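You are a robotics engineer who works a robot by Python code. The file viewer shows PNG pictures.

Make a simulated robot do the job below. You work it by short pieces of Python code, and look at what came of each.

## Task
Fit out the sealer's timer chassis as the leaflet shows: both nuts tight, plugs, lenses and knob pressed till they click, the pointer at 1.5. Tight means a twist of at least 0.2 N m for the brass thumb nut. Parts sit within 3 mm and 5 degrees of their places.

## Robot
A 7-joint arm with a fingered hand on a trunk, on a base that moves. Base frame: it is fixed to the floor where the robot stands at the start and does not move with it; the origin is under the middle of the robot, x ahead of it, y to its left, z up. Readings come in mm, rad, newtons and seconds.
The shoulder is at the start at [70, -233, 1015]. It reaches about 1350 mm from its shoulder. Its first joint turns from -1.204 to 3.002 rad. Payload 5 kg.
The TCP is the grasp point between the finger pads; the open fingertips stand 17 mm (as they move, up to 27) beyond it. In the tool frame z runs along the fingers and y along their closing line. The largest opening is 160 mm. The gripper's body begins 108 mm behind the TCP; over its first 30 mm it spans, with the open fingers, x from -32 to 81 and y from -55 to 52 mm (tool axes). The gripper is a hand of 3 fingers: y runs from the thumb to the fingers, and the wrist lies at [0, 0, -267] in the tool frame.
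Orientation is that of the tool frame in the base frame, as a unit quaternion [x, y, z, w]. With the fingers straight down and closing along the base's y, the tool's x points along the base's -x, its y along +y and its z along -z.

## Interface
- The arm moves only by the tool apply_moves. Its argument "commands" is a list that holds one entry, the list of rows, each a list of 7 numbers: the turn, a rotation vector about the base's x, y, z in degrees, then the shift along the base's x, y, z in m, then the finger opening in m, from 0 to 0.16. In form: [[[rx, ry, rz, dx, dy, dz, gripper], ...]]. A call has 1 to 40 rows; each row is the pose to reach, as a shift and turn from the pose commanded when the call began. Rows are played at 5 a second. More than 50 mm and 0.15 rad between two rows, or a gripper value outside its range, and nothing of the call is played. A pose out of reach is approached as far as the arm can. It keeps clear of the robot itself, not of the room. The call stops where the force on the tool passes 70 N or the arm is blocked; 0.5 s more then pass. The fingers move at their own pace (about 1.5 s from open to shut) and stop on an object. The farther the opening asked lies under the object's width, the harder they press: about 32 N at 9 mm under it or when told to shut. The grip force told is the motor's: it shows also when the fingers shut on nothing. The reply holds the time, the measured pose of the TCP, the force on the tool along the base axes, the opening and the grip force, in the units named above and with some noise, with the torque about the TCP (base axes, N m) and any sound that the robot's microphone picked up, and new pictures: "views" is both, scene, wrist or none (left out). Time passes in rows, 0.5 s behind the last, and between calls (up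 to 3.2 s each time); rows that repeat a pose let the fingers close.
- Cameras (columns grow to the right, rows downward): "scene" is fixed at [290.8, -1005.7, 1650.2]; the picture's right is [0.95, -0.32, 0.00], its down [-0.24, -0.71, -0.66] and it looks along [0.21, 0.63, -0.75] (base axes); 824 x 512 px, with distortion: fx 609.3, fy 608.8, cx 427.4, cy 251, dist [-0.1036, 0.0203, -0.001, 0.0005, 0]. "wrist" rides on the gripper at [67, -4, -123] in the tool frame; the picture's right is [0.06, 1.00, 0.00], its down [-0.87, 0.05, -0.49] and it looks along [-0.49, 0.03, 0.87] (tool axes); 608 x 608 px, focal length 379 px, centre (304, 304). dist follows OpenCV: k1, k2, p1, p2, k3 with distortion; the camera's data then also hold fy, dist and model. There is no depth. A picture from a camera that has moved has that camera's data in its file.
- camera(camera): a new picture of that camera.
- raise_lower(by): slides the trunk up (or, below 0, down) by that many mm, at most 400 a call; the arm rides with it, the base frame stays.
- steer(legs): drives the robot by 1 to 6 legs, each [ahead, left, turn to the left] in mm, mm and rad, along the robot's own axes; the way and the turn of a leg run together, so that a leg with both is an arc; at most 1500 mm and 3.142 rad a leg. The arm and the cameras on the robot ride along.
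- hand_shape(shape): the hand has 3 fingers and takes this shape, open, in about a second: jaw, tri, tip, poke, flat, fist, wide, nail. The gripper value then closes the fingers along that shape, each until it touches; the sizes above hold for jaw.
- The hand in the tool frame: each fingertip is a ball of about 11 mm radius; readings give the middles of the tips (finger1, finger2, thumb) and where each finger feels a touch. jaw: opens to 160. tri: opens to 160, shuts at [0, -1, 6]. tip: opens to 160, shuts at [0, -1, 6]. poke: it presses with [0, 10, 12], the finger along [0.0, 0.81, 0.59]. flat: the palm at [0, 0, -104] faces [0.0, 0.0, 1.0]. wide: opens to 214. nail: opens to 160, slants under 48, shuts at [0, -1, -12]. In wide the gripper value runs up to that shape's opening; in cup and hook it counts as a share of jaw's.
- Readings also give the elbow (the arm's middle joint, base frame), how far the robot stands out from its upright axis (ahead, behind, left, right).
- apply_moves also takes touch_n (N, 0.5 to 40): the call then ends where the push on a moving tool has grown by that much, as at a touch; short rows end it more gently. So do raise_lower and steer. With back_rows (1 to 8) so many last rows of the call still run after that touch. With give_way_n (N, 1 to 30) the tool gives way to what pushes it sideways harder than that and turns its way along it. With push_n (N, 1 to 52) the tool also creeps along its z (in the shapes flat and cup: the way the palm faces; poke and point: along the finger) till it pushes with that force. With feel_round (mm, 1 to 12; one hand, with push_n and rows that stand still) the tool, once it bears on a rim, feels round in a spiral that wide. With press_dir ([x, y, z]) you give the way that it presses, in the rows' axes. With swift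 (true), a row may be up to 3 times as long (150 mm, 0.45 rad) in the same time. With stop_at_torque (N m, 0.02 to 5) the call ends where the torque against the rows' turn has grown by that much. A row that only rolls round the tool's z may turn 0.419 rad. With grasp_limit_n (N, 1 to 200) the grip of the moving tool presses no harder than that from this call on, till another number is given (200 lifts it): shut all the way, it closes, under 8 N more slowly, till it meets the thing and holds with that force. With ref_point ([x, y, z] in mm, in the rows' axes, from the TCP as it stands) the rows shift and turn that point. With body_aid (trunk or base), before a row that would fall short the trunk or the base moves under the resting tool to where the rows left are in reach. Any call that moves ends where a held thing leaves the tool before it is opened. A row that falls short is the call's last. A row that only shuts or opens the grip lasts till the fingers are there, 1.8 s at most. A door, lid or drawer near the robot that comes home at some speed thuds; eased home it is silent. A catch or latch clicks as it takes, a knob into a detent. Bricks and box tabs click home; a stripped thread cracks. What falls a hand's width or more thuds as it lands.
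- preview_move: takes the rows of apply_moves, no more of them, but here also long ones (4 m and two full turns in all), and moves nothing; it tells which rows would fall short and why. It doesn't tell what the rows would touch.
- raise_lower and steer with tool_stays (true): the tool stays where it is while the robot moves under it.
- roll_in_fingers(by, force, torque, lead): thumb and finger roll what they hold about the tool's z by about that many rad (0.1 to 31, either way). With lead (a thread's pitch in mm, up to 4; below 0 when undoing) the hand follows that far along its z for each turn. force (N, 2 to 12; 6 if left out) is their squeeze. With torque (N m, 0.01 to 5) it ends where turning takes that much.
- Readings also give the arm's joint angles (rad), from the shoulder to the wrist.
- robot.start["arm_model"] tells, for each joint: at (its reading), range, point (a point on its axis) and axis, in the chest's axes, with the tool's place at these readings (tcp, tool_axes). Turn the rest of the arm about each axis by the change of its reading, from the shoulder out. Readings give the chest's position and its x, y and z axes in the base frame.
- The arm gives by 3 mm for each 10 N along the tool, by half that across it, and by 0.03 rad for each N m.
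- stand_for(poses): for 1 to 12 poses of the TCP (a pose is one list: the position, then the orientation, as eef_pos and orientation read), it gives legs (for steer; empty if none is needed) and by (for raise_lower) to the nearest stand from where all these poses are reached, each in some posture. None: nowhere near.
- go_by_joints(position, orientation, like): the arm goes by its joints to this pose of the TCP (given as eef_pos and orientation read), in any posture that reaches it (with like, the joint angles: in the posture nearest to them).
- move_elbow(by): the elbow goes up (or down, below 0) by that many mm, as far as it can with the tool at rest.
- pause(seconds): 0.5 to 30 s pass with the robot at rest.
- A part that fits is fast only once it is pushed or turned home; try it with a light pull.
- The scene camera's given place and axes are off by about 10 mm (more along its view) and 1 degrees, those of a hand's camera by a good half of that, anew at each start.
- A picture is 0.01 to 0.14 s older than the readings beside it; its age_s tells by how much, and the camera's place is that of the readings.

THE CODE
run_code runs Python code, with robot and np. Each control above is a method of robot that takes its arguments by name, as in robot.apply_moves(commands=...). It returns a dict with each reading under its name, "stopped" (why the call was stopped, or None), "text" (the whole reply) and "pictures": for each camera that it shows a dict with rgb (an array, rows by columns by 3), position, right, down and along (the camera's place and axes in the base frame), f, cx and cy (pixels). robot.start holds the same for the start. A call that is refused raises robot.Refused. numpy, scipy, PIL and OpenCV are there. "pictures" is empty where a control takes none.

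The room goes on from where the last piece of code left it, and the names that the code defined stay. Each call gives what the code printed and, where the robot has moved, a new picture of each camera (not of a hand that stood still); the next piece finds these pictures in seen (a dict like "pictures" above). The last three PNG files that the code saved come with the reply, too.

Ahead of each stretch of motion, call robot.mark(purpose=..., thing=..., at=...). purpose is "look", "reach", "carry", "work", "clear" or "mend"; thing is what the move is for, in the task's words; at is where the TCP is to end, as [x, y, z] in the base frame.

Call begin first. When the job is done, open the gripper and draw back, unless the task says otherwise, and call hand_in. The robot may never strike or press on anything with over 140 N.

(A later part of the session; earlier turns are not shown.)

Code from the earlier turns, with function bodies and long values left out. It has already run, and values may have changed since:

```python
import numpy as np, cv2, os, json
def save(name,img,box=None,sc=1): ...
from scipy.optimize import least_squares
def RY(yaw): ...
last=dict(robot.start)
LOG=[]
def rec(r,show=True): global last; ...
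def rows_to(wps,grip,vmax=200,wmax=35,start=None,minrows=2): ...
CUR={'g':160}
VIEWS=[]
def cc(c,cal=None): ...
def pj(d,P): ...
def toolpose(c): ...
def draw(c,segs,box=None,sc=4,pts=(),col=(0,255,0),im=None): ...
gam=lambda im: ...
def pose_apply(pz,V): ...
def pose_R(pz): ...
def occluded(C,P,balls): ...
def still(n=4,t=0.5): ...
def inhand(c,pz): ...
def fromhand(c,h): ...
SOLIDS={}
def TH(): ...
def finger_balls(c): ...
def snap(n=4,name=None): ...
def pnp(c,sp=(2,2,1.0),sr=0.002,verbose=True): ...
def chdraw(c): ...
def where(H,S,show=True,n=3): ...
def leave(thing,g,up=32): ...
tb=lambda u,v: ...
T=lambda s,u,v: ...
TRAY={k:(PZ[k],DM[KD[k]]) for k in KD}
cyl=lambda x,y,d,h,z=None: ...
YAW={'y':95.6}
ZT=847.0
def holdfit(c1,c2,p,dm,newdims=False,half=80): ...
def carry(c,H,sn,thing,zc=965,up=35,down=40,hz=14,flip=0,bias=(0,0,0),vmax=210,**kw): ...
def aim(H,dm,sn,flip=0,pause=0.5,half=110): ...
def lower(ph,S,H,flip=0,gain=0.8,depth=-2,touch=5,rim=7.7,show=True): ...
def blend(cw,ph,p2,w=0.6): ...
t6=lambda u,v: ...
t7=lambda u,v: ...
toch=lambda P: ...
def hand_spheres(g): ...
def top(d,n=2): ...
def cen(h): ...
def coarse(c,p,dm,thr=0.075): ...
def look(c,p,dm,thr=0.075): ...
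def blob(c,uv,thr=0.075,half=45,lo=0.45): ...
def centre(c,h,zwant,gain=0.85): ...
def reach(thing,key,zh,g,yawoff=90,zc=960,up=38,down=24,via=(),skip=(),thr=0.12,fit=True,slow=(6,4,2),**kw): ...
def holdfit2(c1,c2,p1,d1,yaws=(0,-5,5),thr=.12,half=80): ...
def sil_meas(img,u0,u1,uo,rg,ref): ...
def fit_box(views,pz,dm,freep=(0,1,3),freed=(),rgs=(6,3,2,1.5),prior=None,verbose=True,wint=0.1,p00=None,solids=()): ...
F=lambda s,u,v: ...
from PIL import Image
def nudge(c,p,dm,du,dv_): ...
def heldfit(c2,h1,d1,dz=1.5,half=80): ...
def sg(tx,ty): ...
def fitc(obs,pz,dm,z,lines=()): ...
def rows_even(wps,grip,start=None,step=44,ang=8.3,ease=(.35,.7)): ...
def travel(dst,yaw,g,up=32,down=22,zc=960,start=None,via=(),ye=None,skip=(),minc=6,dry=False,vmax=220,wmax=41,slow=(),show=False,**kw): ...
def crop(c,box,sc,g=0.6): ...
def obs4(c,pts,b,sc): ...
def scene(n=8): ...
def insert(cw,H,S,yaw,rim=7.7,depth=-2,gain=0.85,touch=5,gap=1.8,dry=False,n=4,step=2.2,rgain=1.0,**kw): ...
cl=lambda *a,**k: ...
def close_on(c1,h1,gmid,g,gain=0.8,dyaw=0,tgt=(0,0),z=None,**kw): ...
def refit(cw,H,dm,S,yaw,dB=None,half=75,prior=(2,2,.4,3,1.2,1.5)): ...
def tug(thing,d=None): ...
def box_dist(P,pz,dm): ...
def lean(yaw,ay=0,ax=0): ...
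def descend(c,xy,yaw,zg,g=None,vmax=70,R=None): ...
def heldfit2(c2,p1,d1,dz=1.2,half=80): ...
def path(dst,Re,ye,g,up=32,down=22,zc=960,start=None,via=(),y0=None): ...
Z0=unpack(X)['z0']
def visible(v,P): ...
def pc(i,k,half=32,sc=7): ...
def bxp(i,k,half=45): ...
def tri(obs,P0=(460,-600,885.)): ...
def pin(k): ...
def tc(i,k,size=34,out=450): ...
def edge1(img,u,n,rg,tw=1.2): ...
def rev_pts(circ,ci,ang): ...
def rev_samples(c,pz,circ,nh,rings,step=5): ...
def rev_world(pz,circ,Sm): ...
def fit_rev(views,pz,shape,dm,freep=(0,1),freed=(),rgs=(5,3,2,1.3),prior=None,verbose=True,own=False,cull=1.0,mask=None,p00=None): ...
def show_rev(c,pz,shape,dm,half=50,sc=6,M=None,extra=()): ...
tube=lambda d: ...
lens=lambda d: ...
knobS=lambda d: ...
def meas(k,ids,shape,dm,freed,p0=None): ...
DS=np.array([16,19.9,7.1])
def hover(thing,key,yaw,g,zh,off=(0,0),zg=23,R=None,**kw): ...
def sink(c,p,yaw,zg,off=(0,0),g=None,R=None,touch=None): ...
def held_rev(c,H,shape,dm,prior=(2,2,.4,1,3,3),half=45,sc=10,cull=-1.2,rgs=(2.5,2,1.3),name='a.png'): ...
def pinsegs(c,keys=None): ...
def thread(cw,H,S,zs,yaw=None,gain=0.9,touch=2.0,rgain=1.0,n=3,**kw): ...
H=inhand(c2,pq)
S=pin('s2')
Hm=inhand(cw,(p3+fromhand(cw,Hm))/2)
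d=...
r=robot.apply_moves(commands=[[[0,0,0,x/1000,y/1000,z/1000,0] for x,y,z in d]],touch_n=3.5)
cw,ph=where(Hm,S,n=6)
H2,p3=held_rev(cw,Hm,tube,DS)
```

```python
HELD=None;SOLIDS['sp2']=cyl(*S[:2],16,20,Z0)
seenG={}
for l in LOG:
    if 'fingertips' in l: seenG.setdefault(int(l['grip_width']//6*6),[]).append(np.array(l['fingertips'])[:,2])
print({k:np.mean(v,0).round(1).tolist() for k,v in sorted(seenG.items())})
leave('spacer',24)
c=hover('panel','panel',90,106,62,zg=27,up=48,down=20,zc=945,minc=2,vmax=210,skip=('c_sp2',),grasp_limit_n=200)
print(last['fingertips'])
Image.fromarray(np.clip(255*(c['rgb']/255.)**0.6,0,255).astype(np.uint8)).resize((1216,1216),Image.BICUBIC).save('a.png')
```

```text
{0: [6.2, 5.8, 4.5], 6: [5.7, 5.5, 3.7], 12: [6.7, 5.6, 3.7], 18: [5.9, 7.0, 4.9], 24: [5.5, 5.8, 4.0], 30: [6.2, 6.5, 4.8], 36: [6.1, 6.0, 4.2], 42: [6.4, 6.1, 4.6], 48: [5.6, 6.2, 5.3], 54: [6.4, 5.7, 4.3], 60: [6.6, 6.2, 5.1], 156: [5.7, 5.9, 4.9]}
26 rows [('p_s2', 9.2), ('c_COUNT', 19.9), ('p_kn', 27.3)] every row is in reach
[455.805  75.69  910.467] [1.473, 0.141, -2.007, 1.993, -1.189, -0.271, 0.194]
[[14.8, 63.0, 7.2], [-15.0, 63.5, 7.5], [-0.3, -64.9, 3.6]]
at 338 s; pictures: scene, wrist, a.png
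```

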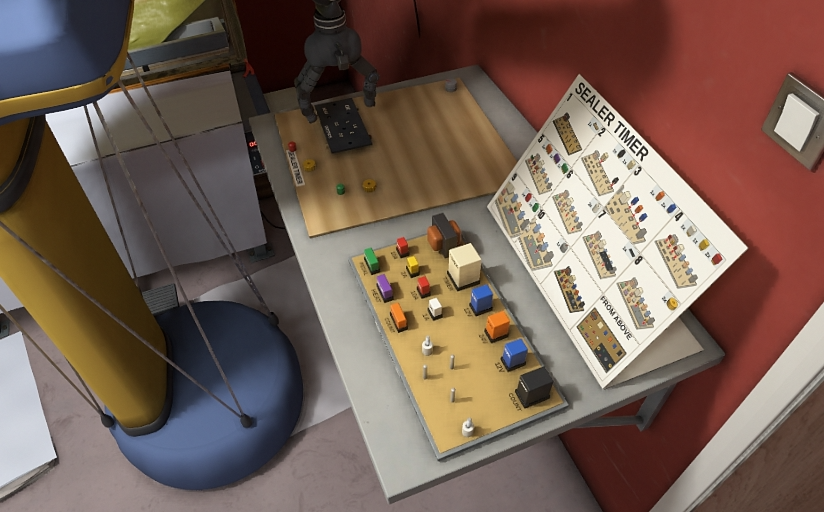

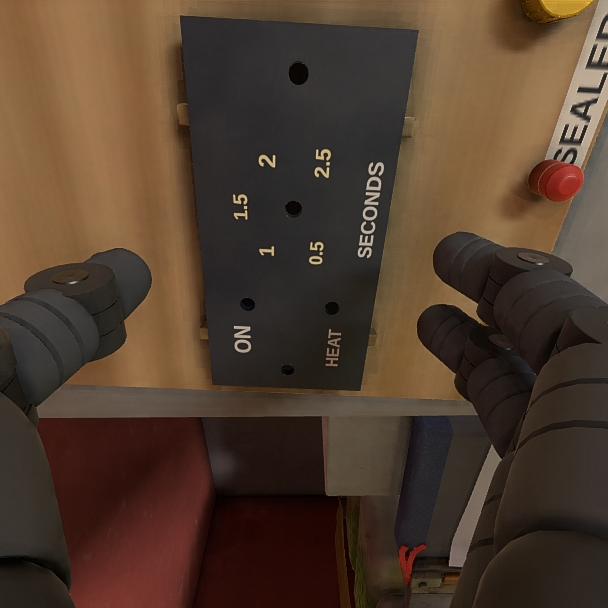

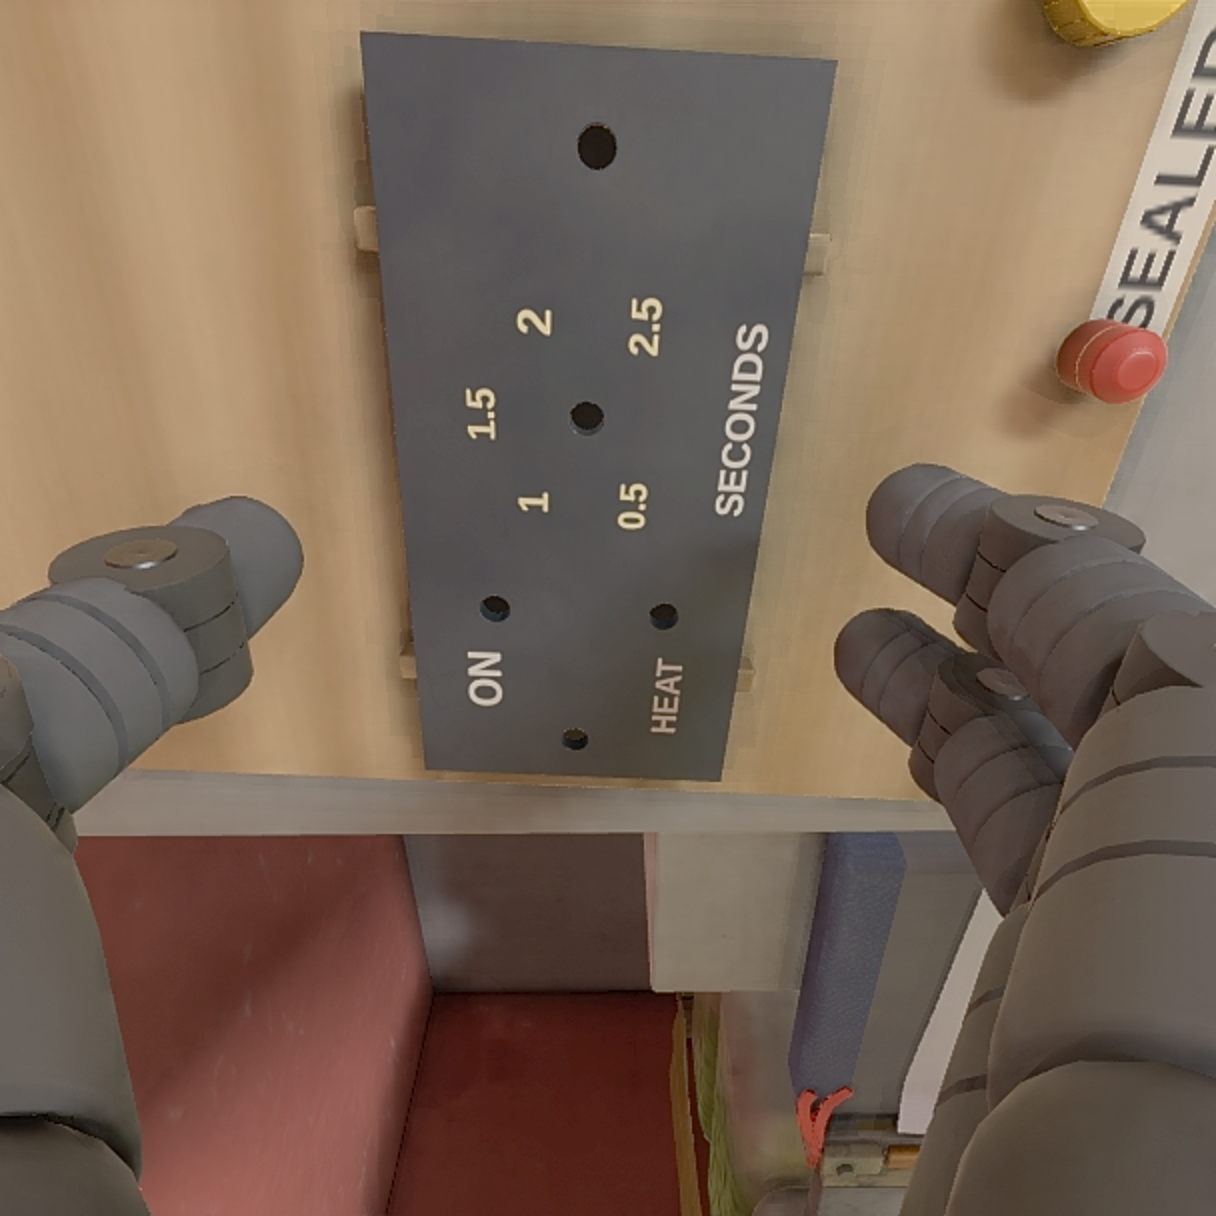

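```python
cPan=c
# panel frame: origin on top face at the middle between the studs; x,y as the chassis
HO={'s1':(0,73.15),'s2':(0,-73.15),'lg':(21.95,30.95),'lr':(-21.95,30.95),'kn':(0,-20.45)}
def pan_samples(dm):
    w,y0,y1,hd=dm[:4];P=[];N=[]
    for k,(x,y) in HO.items():
        for a in np.linspace(0,2*np.pi,12,endpoint=False): n=np.array([np.cos(a),np.sin(a),0]);P.append([x,y,0]+n*hd/2);N.append(n)
    for s in np.linspace(.03,.97,14):
        for sg_ in(1,-1): P.append([sg_*w/2,y0+(y1-y0)*s,0]);N.append([sg_,0,0])
    for s in np.linspace(-.45,.45,8):
        P+=[[s*w,y0,0],[s*w,y1,0]];N+=[[0,-1,0],[0,1,0]]
    return np.array(P,float),np.array(N,float)
def fit_pan(views,pz,dm,freep=(0,1,2,3,4,5),freed=(),rgs=(6,3,2,1.3),prior=None,verbose=True,holes=True,p00=None):
    pz=np.array(pz,float);dm=np.array(dm,float);freep=list(freep);freed=list(freed);p00=pz.copy() if p00 is None else p00
    imgs=[(255*(c['rgb']/255.)**0.55).astype(np.float32) for c in views];ds=[cc(c) for c in views]
    for rg in rgs:
        P,N=pan_samples(dm);MS=[]
        for c,d,img in zip(views,ds,imgs):
            W=pose_apply(pz,P);T=pose_apply(pz,P+np.cross([0,0,1],N)*.5);U=pj(d,W);t=pj(d,T)-U;t/=np.linalg.norm(t,axis=1)[:,None];n=np.c_[t[:,1],-t[:,0]];keep=[]
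            balls=[(q_,r_+1.5) for q_,r_ in finger_balls(c)];camL=pose_R(pz).inv().apply(d['position']-pz[:3])
            for i in range(len(P)):
                fac=N[i]@(camL-P[i])/np.linalg.norm(camL-P[i])
                if i>=60 and fac>0.02: continue      # side wall in view: top edge is faint
                if i<60 and (fac<-0.12 or not holes): continue   # far wall of a hole: faint
                if occluded(d['position'],W[i],balls): continue
                m=edge1(img,U[i],n[i],rg if i>=60 else min(rg,4),tw=1.5 if i>=60 else .5)
                if m: keep.append(np.r_[i,m[0],n[i],min(1,m[1]/10)])
            MS.append(np.array(keep))
        def un(x):
            p=pz.copy();q=dm.copy();p[freep]=x[:len(freep)];q[freed]=x[len(freep):];return p,q
        def res(x):
            p,q=un(x);W=pose_apply(p,pan_samples(q)[0]);e=np.concatenate([((pj(d,W[M[:,0].astype(int)])-M[:,1:3])*M[:,3:5]).sum(1)*M[:,5] for d,M in zip(ds,MS)])
            f=max(0.35,rg/3);e=np.sign(e)*f*np.sqrt(np.log1p((e/f)**2));return np.r_[e,(p-p00)*(0.3/np.array(prior) if prior is not None else 0.003)]
        s=least_squares(res,np.r_[pz[freep],dm[freed]]);pz,dm=un(s.x)
    n=sum(len(M) for M in MS);sd=np.sqrt(np.diag(np.linalg.pinv(s.jac.T@s.jac)))*0.3;fit_pan.MS=MS
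    if verbose: print('pose',pz.round(2),'dims',dm.round(2) if freed else '','n',n,'med',np.median(np.abs(s.fun[:n])).round(2),'sd',sd.round(2))
    return pz,dm
def show_pan(c,pz,dm,box=(0,0,608,608),sc=2,extra=()):
    im=np.ascontiguousarray(gam(draw(c,list(extra),box,sc)))
    for u in (pj(cc(c),pose_apply(pz,pan_samples(dm)[0]))-box[:2]+.5)*sc-.5: cv2.circle(im,tuple((u*16).astype(int).tolist()),24,(255,0,255),-1,cv2.LINE_AA,4)
    return im
DP=np.array([88,-88.5,86.5,7.5])
pn,DP=fit_pan([c],[457.7,75.3,861.4,0,0,0],DP,freed=(0,1,2,3));print('top above tray',pn[2]-ZT)
pn0,_=fit_pan([c],pn*[1,1,1,1,0,0],DP,freep=(0,1,2,3))
save('a.png',show_pan(c,pn,DP,(160,0,440,410),3))
save('b.png',np.hstack([crop(VIEWS[32],(255,335,355,435),7,0.5),crop(VIEWS[14],(215,335,315,435),7,0.5)]))
```

```text
pose [456.34  76.71 861.48   0.27   0.09  -0.11] dims [ 88.06 -89.23  87.15   7.45] n 83 med 0.1 sd [0.03 0.04 0.15 0.02 0.11 0.14 0.1  0.07 0.16 0.06]
top above tray 14.481964916779702
pose [456.36  76.73 861.54   0.27   0.    -0.  ] dims  n 83 med 0.12 sd [0.02 0.03 0.06 0.02]
at 338 s; pictures: a.png, b.png
```

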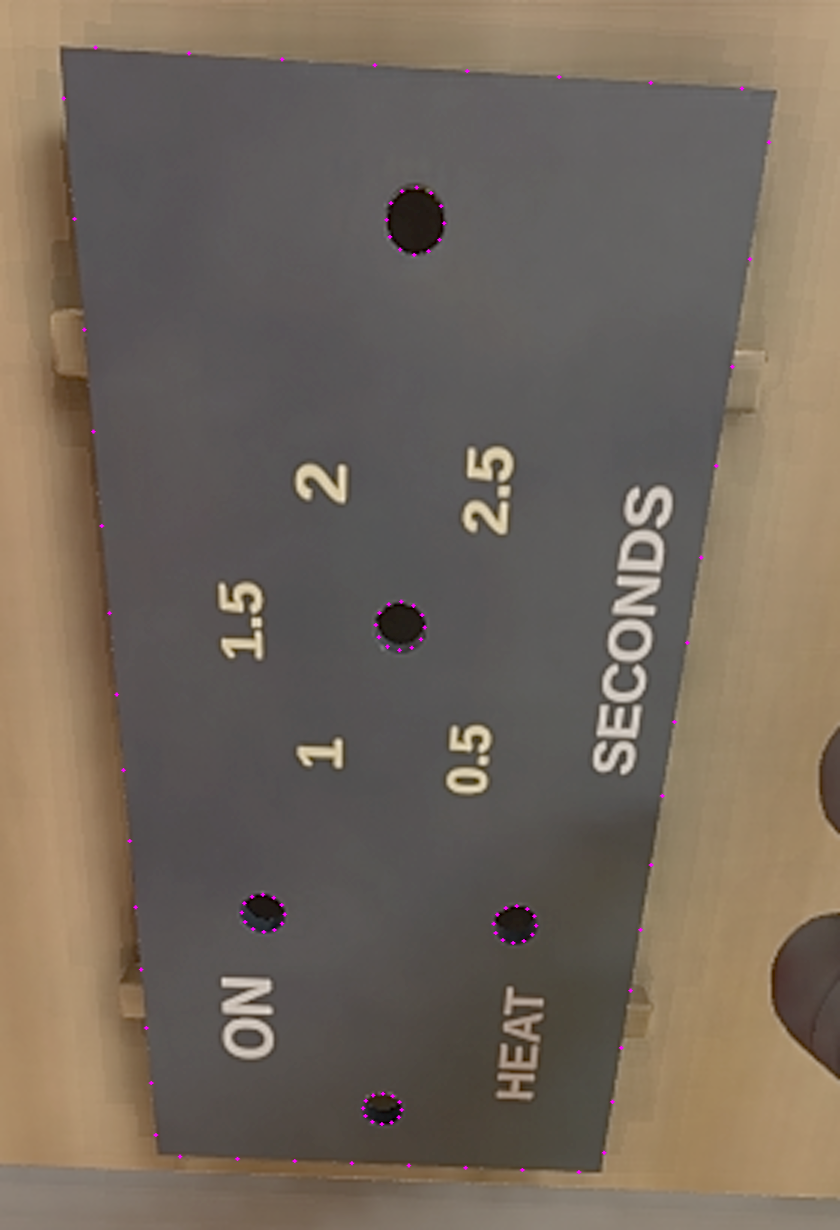

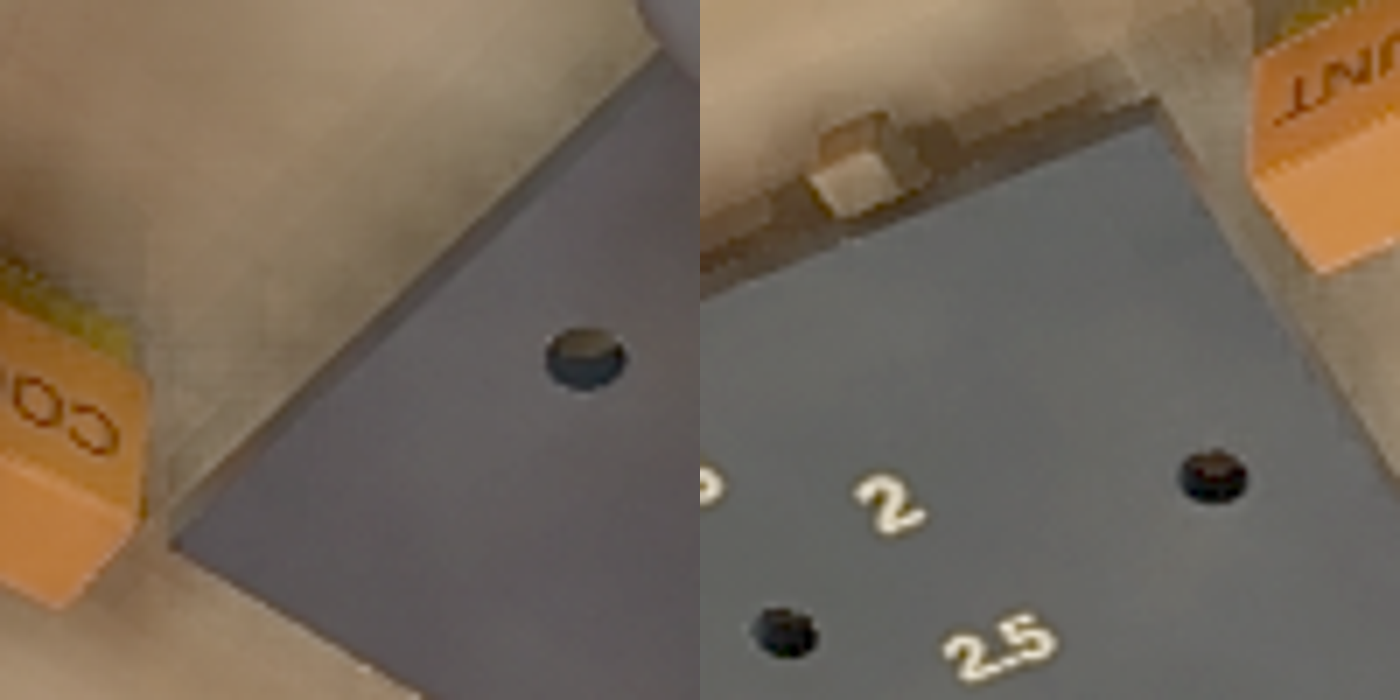

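```python
Rg=RY(90+pn0[3]);st=toolpose(c);YAW['y']=90+pn0[3]
cen=pose_apply(pn0,[0,-1.0,0]).ravel();xy=cen[:2]-Rg.apply([0,0.3,0])[:2]
rows=rows_to([((xy[0],xy[1],st[0][2]-14),Rg),((xy[0],xy[1],ZT+27),Rg)],101,70,start=st)
rows+=[rows[-1]]
r=robot.apply_moves(commands=[rows]);CUR['g']=101;rec(r,False);print(r['contact_force'],r.get('touch'))
c1=snap(4);pa,_=fit_pan([c1],pn0,DP,freep=(0,1,2,3));h=inhand(c1,pa);print(h[0],h[1].as_euler('xyz',degrees=True),toolpose(c1)[0][2]-ZT)
d=toolpose(c1)[1].apply([(h[0][0]+1.0)*.7,(h[0][1]-0.3)*.7,0])
rows=[[0,0,0,d[0]*s/1000,d[1]*s/1000,-z/1000,.101] for s,z in zip((.4,.8,1,1,1,1,1,1),(2,4,5.6,7.2,8.8,10.4,12,13.5))]
r=robot.apply_moves(commands=[[[float(a) for a in rw] for rw in rows]],touch_n=3);rec(r)
c1=snap(6);pa,_=fit_pan([c1],pa,DP,freep=(0,1,2,3));h=inhand(c1,pa);print(h[0],h[1].as_euler('xyz',degrees=True),toolpose(c1)[0][2]-ZT)
```

```text
[-0.2, -0.5, -0.2] None
pose [457.    76.06 859.55   0.23   0.    -0.  ] dims  n 79 med 0.15 sd [0.02 0.02 0.05 0.02]
[-2.242  1.388 12.527] [-179.795   -0.111  -89.908] 25.08409932056827
clock: 340.7 | eef_pos: [459.5, 76.8, 866.5] | contact_force: [-0.4, -0.1, 0.6] | torque: [0.01, -0.03, -0.02] | grip_width: 101.0 | grip_force: 0.1 | shape: tip | fingertips: [[14.9, 60.3, 6.9], [-15.2, 61.0, 6.9], [0.6, -61.5, 4.2]] | joint angles: [1.421, 0.127, -2.04, 1.934, -1.164, -0.314, 0.145] | joints allow a turn about the tool's z of: [2.967, -3.316] | stops so far: 1 | stopped in row 5: the force on the tool changed by as much as was asked; the commanded pose now lies on the row's line, as far along as the tool got | yaw 90.32 tilt [ 0.081 -0.081]
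pose [459.02  75.69 860.83   0.25   0.    -0.  ] dims  n 74 med 0.14 sd [0.02 0.03 0.05 0.02]
[-0.356  0.046  7.099] [-179.832   -0.023  -89.908] 20.93379679318309
at 341 s; pictures: scene, wrist
```

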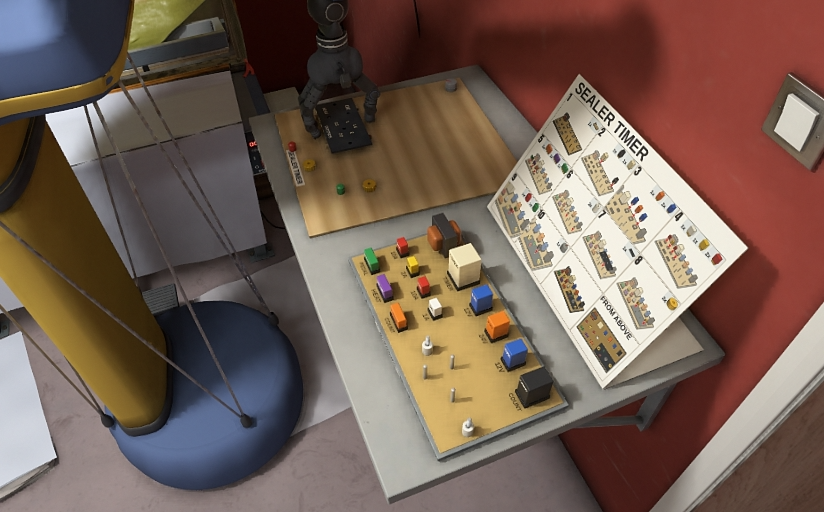

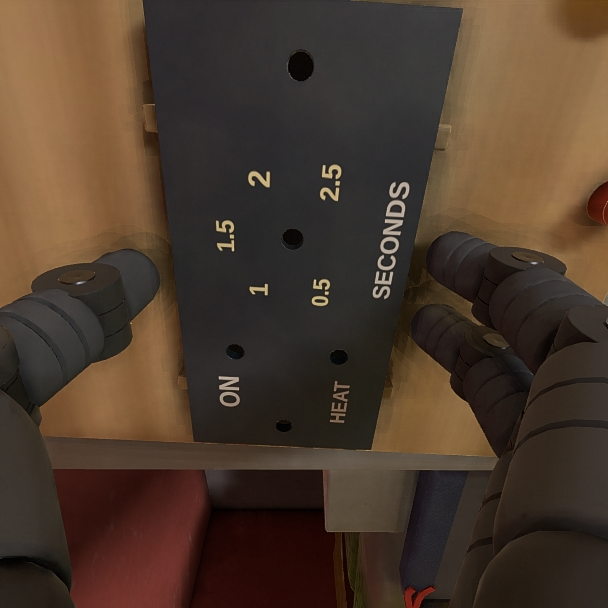

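```python
r=robot.apply_moves(commands=[[[0,0,0,0,0,-0.0015,.098],[0,0,0,0,0,-0.0028,.094],[0,0,0,0,0,-0.0028,.072],[0,0,0,0,0,-0.0028,.072]]],grasp_limit_n=22);CUR['g']=72;rec(r)
c2=snap(6);pb,_=fit_pan([c2],fromhand(c2,(h[0]-[0,0,1.2],h[1])),DP);H=inhand(c2,pb);print(H[0],H[1].as_euler('xyz',degrees=True))
save('a.png',show_pan(c2,pb,DP,(60,0,548,470),2))
```

```text
clock: 341.8 | eef_pos: [458.0, 75.7, 866.3] | contact_force: [-2.7, -0.3, 6.7] | mean force: [-1.96, -0.02, 7.17] | torque: [-0.03, 0.31, 0.02] | grip_width: 81.8 | grip_force: 21.8 | shape: tip | fingertips: [[14.5, 55.5, 6.0], [-14.5, 54.8, 6.0], [-0.2, -49.6, 5.5]] | touch: [[14.8, 49.7, 8.7], [-15.3, 48.5, 9.1], [-0.4, -42.0, 6.0]] | joint angles: [1.417, 0.131, -2.039, 1.93, -1.162, -0.305, 0.138] | joints allow a turn about the tool's z of: [2.967, -3.316] | stops so far: 1 | yaw 90.24 tilt [-0.567 -0.082]
pose [455.11  75.9  860.46   0.43  -0.39   0.02] dims  n 61 med 0.22 sd [0.04 0.05 0.08 0.03 0.06 0.13]
[-0.354  2.544  5.794] [179.807   0.433 -90.13 ]
at 342 s; pictures: scene, wrist, a.png
```

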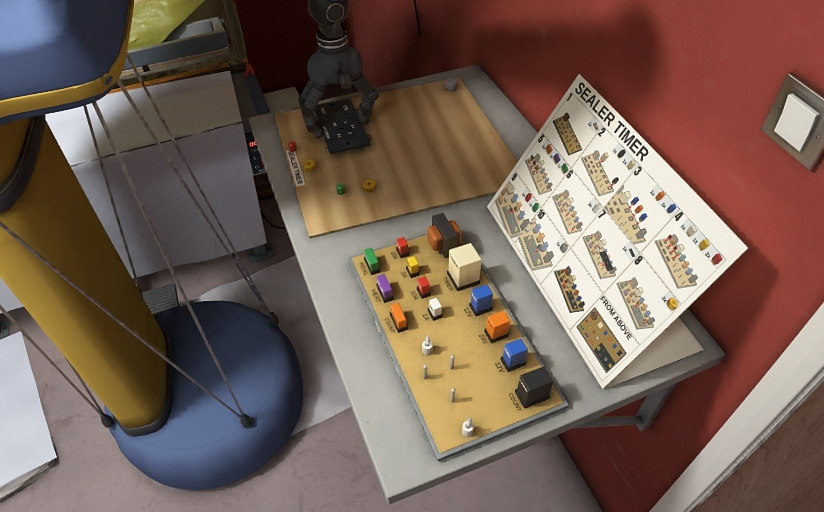

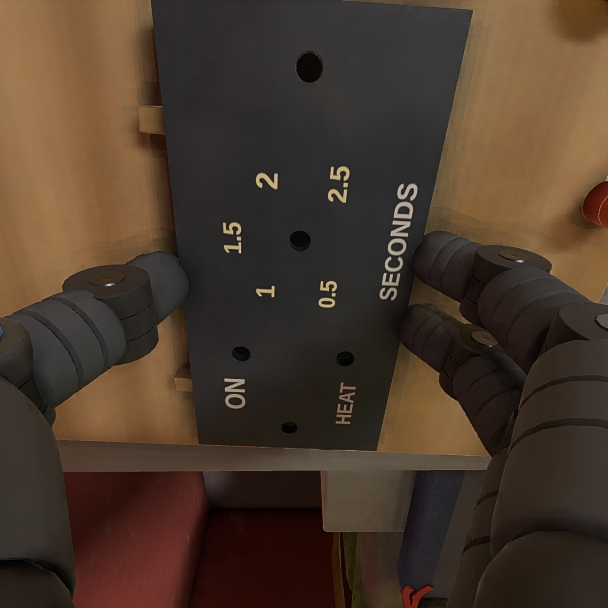

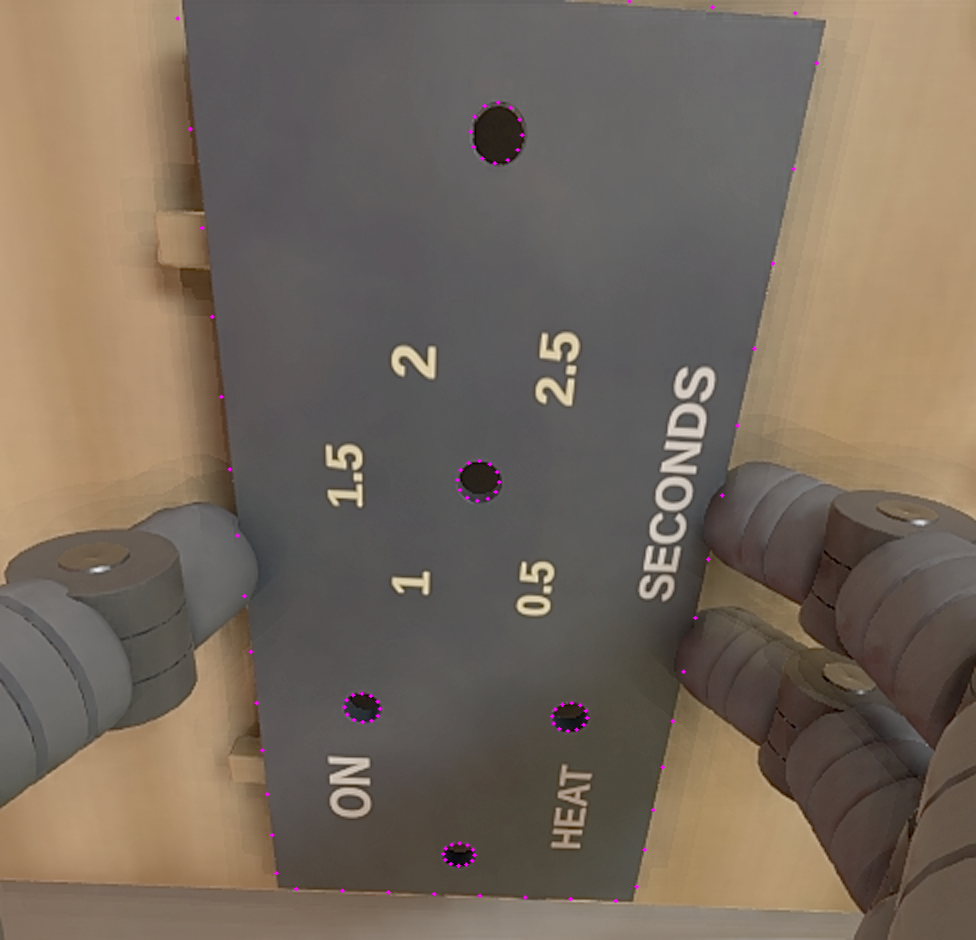

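```python
robot.mark(purpose='carry',thing='panel',at=[455.,-599.,Z0+30])
r=robot.apply_moves(commands=[[[0,0,0,0,0,z/1000,.072] for z in(4,10,18,22)]]);rec(r)
c2=snap(6);pb,_=fit_pan([c2],fromhand(c2,(H[0]+[0,0.3,0],H[1])),DP,rgs=(7,4,2,1.3));H=inhand(c2,pb);print(H[0],H[1].as_euler('xyz',degrees=True))
save('a.png',show_pan(c2,pb,DP,(60,0,548,470),2))
```

```text
clock: 343.6 | eef_pos: [457.7, 75.7, 886.1] | contact_force: [0.0, -0.2, -2.6] | torque: [-0.01, 0.0, 0.0] | grip_width: 81.7 | grip_force: 22.3 | shape: tip | fingertips: [[14.9, 54.2, 6.1], [-14.4, 53.2, 5.8], [-0.2, -49.6, 5.5]] | touch: [[15.4, 46.7, 6.0], [-14.2, 47.3, 6.2], [-0.7, -40.3, 5.4]] | joint angles: [1.44, 0.133, -2.023, 1.963, -1.185, -0.3, 0.169] | joints allow a turn about the tool's z of: [2.793, -3.316] | stops so far: 1 | yaw 90.24 tilt [ 0.243 -0.08 ]
pose [453.16  76.56 879.26   0.28  -0.03  -0.18] dims  n 70 med 0.13 sd [0.03 0.03 0.05 0.02 0.04 0.11]
[-0.598  2.256  6.538] [-179.836    0.146  -89.959]
at 344 s; pictures: scene, wrist, a.png
```

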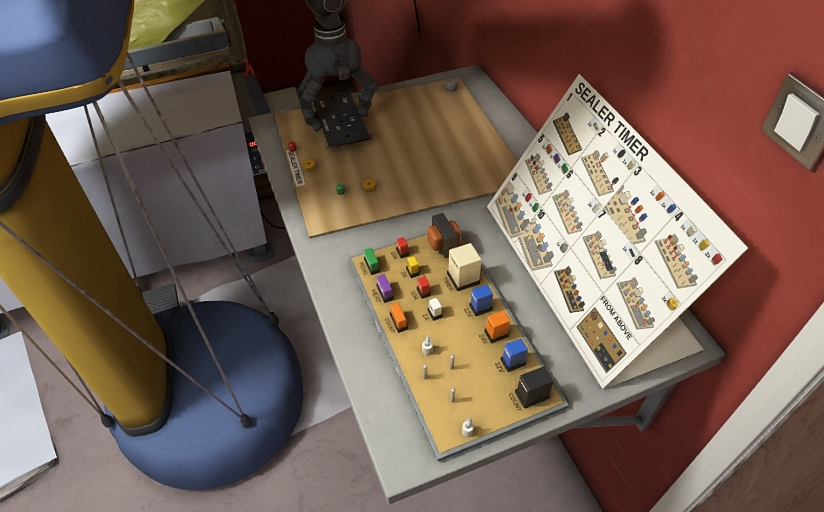

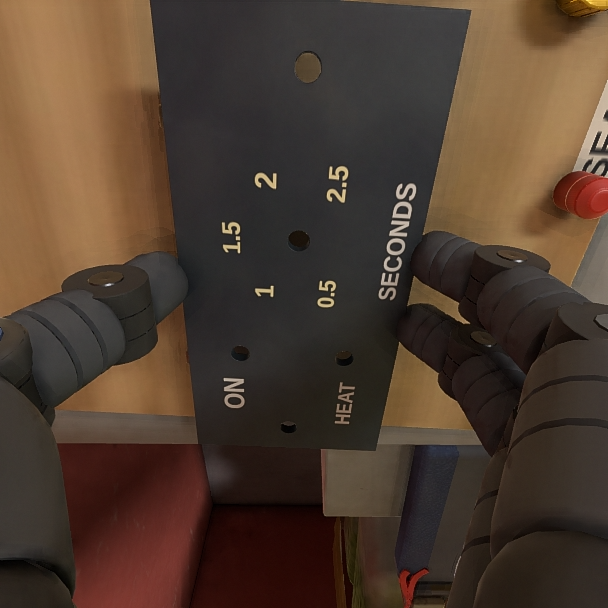

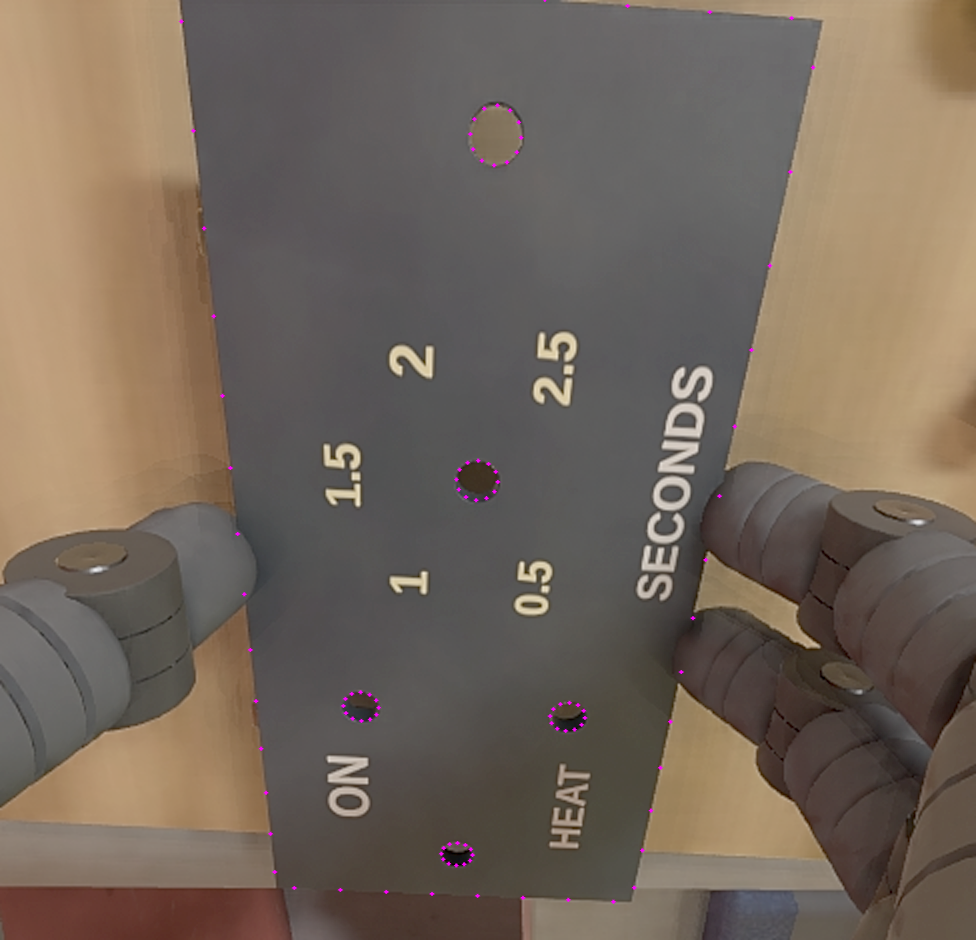

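```python
SP=(pin('s1')+pin('s2'))/2
HELD=((H[0]+H[1].apply([0,-1,-4]),H[1]),np.array([88,176.4,0,4.]));TRAY.pop('panel')
r=carry(c2,H,SP,'panel',zc=936,up=22,down=21,hz=51,slow=(5,4,3,2),minc=5,vmax=190)
c=still(6);cw,dv=pnp(c)
def pan_state(cw,H,name='a.png',verbose=True):
    pb,_=fit_pan([cw],fromhand(cw,H),DP,rgs=(3,2,1.3),verbose=verbose);H2=inhand(cw,pb)
    print('in hand',H2[0].round(2),H2[1].as_euler('xyz',degrees=True).round(2),'| yaw off',round(pb[3]-TH(),2),'tilt',pb[4:].round(2))
    for k in('s1','s2'): print('  ',k,(pose_apply(pb,[*HO[k],-4]).ravel()-pin(k)).round(2))
    save(name,show_pan(cw,pb,DP,extra=chdraw(cw)+pinsegs(cw)));return H2,pb
H,pb=pan_state(cw,H);print(last['fingertips'],last.get('touch'),last['grip_force'],last['mean force'])
```

```text
25 rows [('p_s1', 9.4), ('p_s2', 10.0), ('p_lr', 13.4)] every row is in reach
pnp n 13 dv [-0.216 -0.022  0.013  0.368 -0.871 -1.015] sd [0.432 0.231 0.466] med px 0.13
pose [ 457.64 -600.41  902.29    4.25   -0.32    0.08] dims  n 70 med 0.16 sd [0.03 0.03 0.05 0.02 0.04 0.11]
in hand [-0.59  1.93  6.72] [-179.84   -0.01  -89.99] | yaw off 0.14 tilt [-0.32  0.08]
   s1 [ 2.35 -1.44 45.17]
   s2 [ 2.65 -1.41 45.98]
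[[14.9, 54.2, 6.1], [-14.4, 53.2, 5.8], [-0.2, -49.6, 5.5]] [[15.1, 46.3, 6.4], [-15.0, 45.8, 6.2], [1.0, -41.8, 5.4]] 21.9 [0.05, -0.17, -1.77]
at 350 s; pictures: scene, wrist, a.png
```

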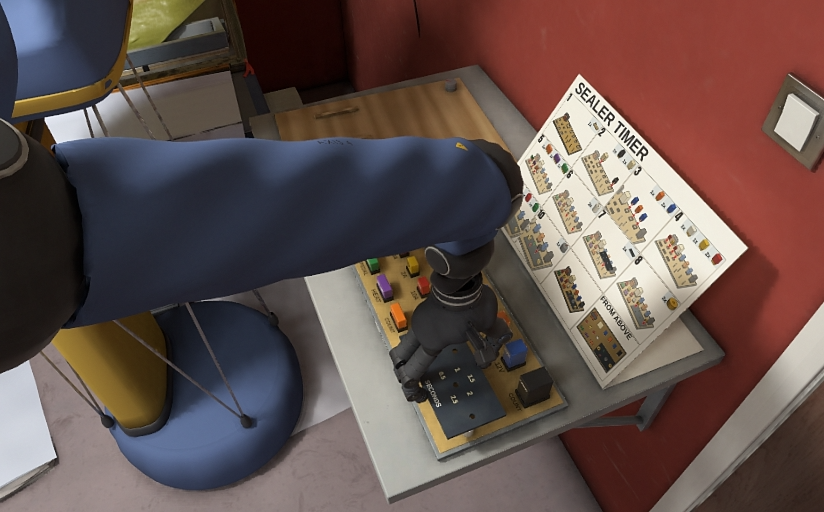

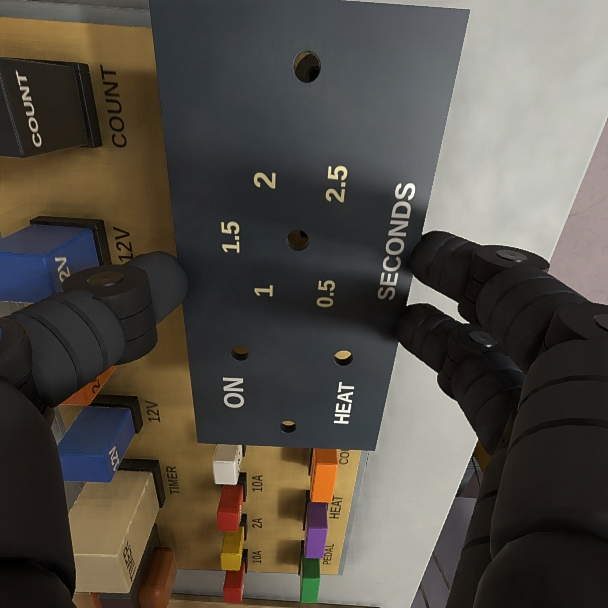

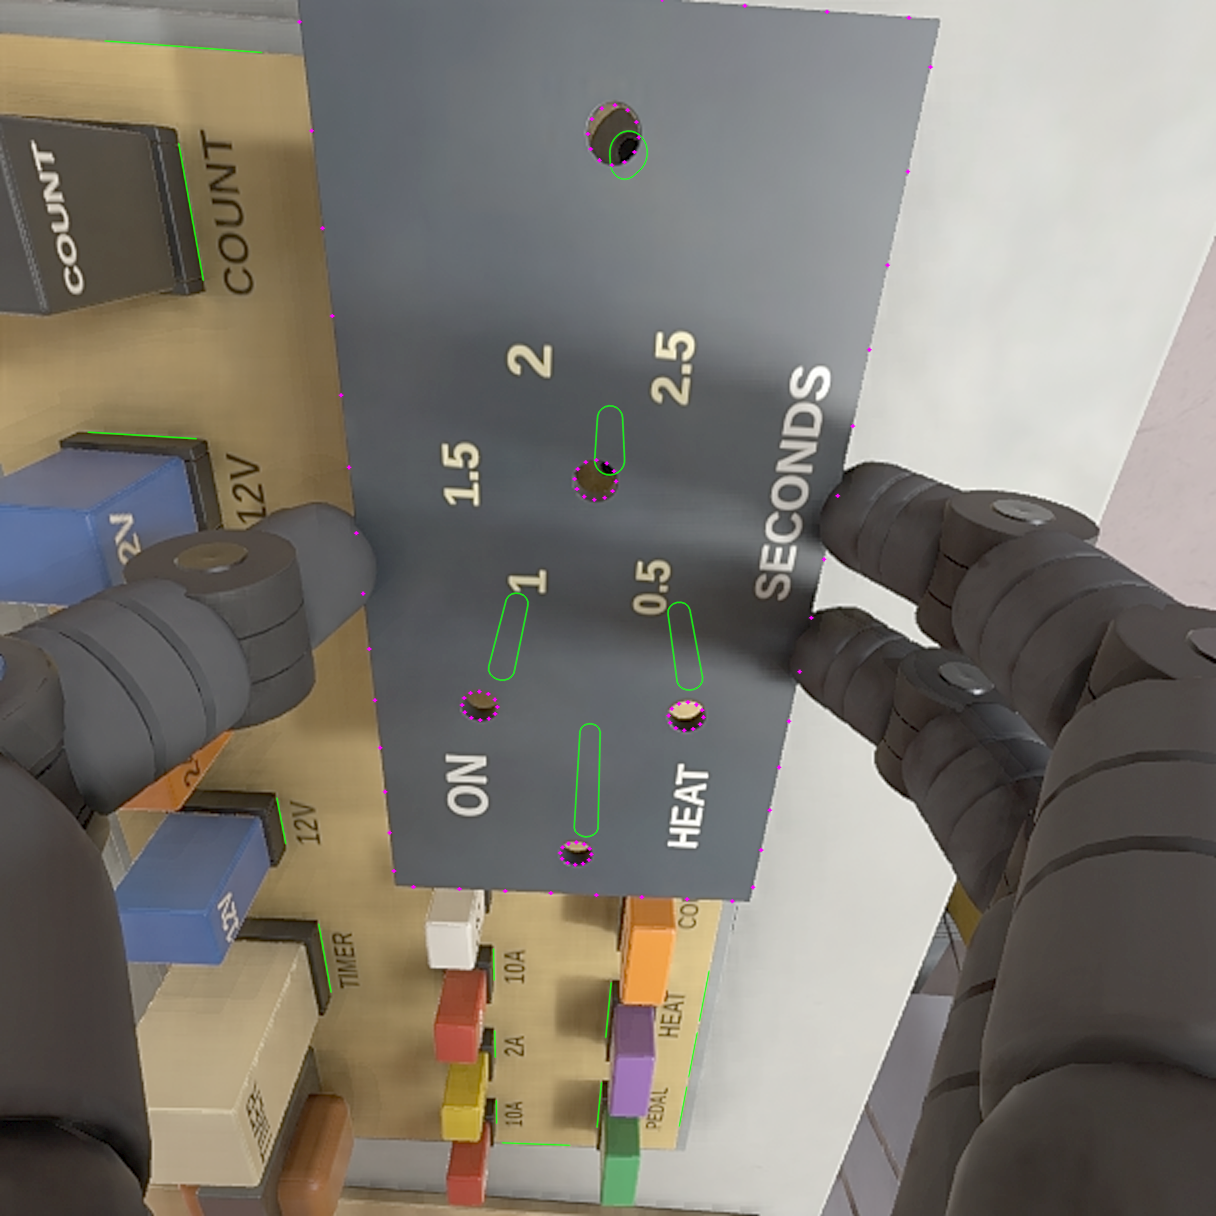

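```python
r=robot.apply_moves(commands=[[[0,0,0,x/1000,y/1000,z/1000,.072] for x,y,z in((-.5,.4,-1),(-1.0,.9,-2.2),(-1.0,.9,-3.2))]],touch_n=2.5);rec(r,False);print(r['contact_force'],r['stopped'])
c=snap(6);cw,dv=pnp(c);H,pb=pan_state(cw,H,verbose=False)
save('b.png',gam(draw(cw,pinsegs(cw,('s2',)),(280,40,340,100),12)))
```

```text
[-0.4, 1.0, -2.8] None
pnp n 14 dv [-0.089 -0.005  0.018 -0.59  -0.884 -0.411] sd [0.239 0.175 0.38 ] med px 0.13
in hand [-0.61  1.95  6.71] [-179.83    0.05  -89.98] | yaw off 0.15 tilt [-0.3 -0. ]
   s1 [ 0.84 -1.18 42.06]
   s2 [ 1.17 -1.16 42.83]
at 351 s; pictures: scene, wrist, a.png, b.png
```

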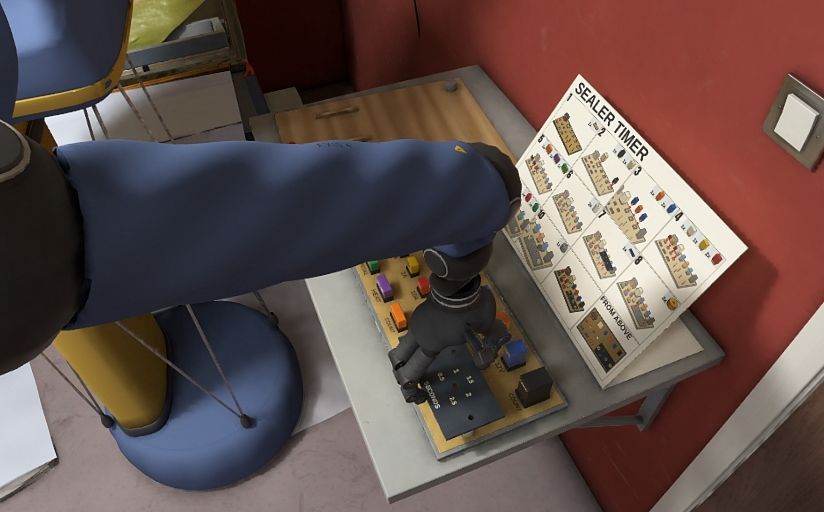

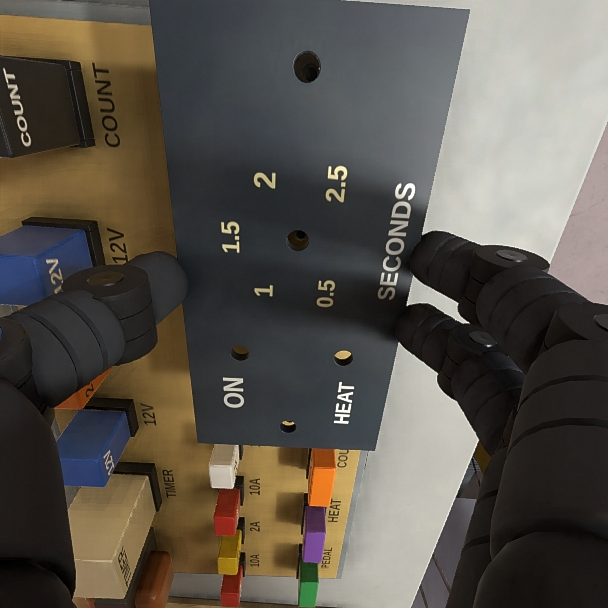

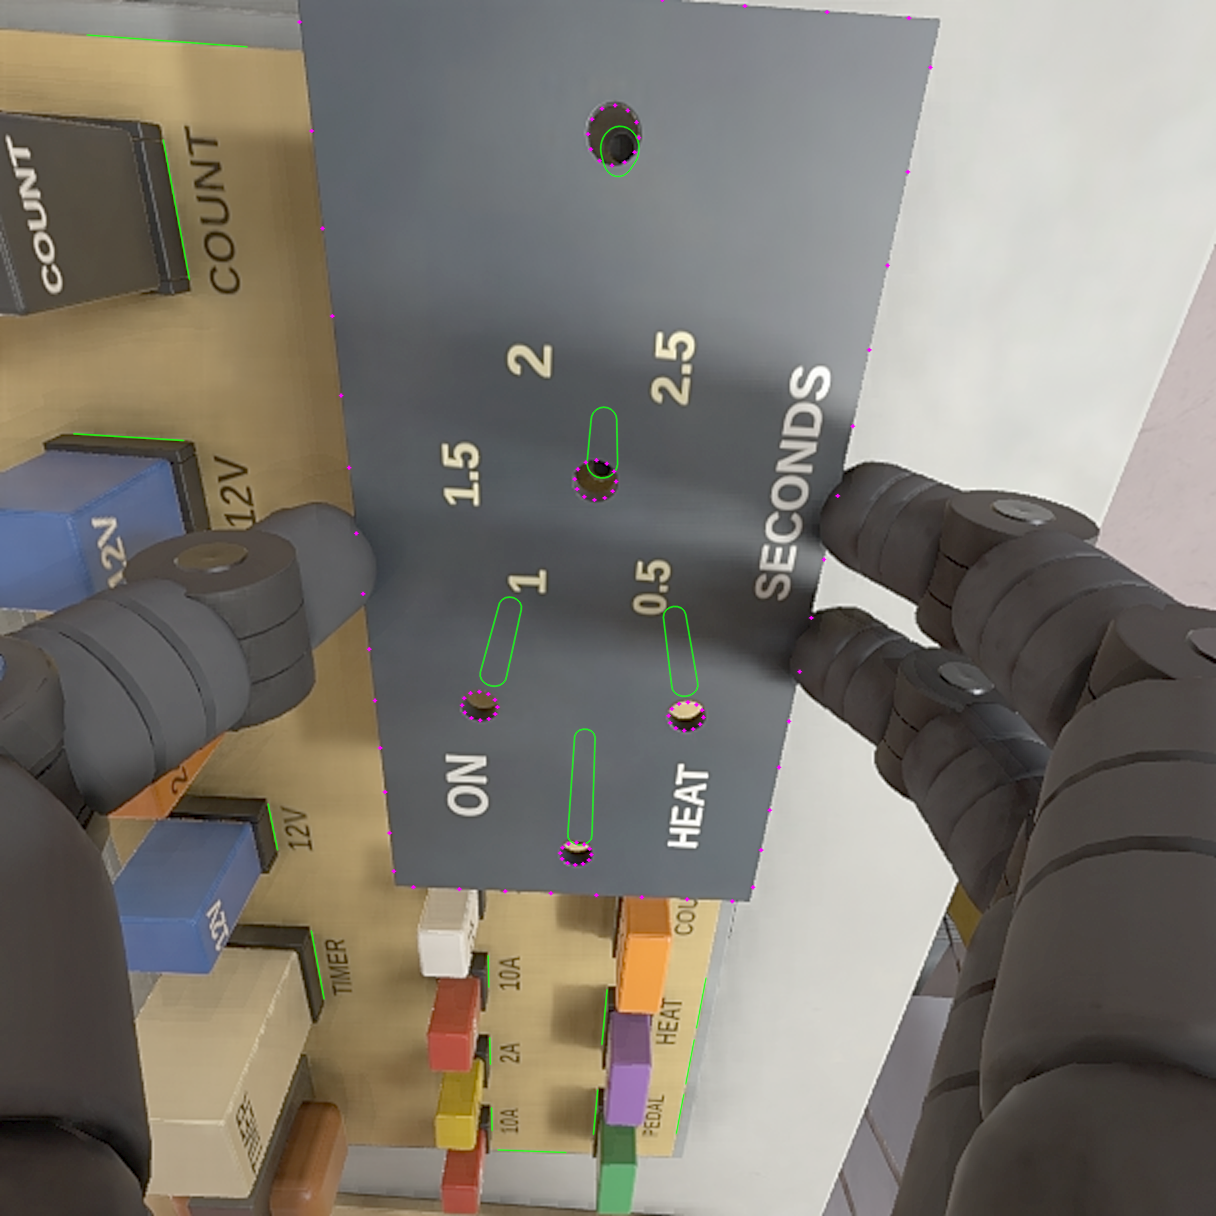

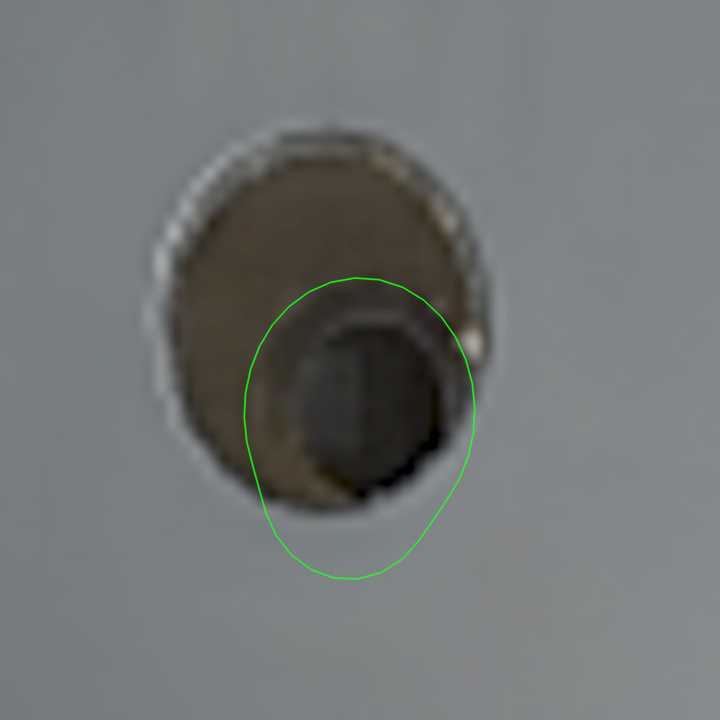

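```python
z0_=42.4
zs=[42,41.2,40.2,38.8,37,35,33,31,27.5,24.5,22,20,18.3,17];ss=[.5,.9]+[1]*12
r=robot.apply_moves(commands=[[[0,0,-0.1*s,-0.95*s/1000,1.1*s/1000,(z-z0_)/1000,.072] for s,z in zip(ss,zs)]],touch_n=3.2);rec(r,False);print(r['contact_force'],r['torque'],r['stopped'],r.get('heard'))
c=snap(6);cw,dv=pnp(c);H,pb=pan_state(cw,H,verbose=False)
```

```text
[-0.4, -0.5, -2.2] [-0.01, -0.01, -0.04] stopped in row 14: the force on the tool changed by as much as was asked; the commanded pose now lies on the row's line, as far along as the tool got None
pnp n 15 dv [-0.062  0.005  0.043 -0.566  0.222 -0.402] sd [0.225 0.317 0.365] med px 0.06
in hand [-0.31  1.83  6.88] [-179.55   -0.07  -89.86] | yaw off 0.04 tilt [0.02 0.17]
   s1 [ 0.83  0.99 20.44]
   s2 [ 0.88  0.99 20.39]
at 354 s; pictures: scene, wrist, a.png
```

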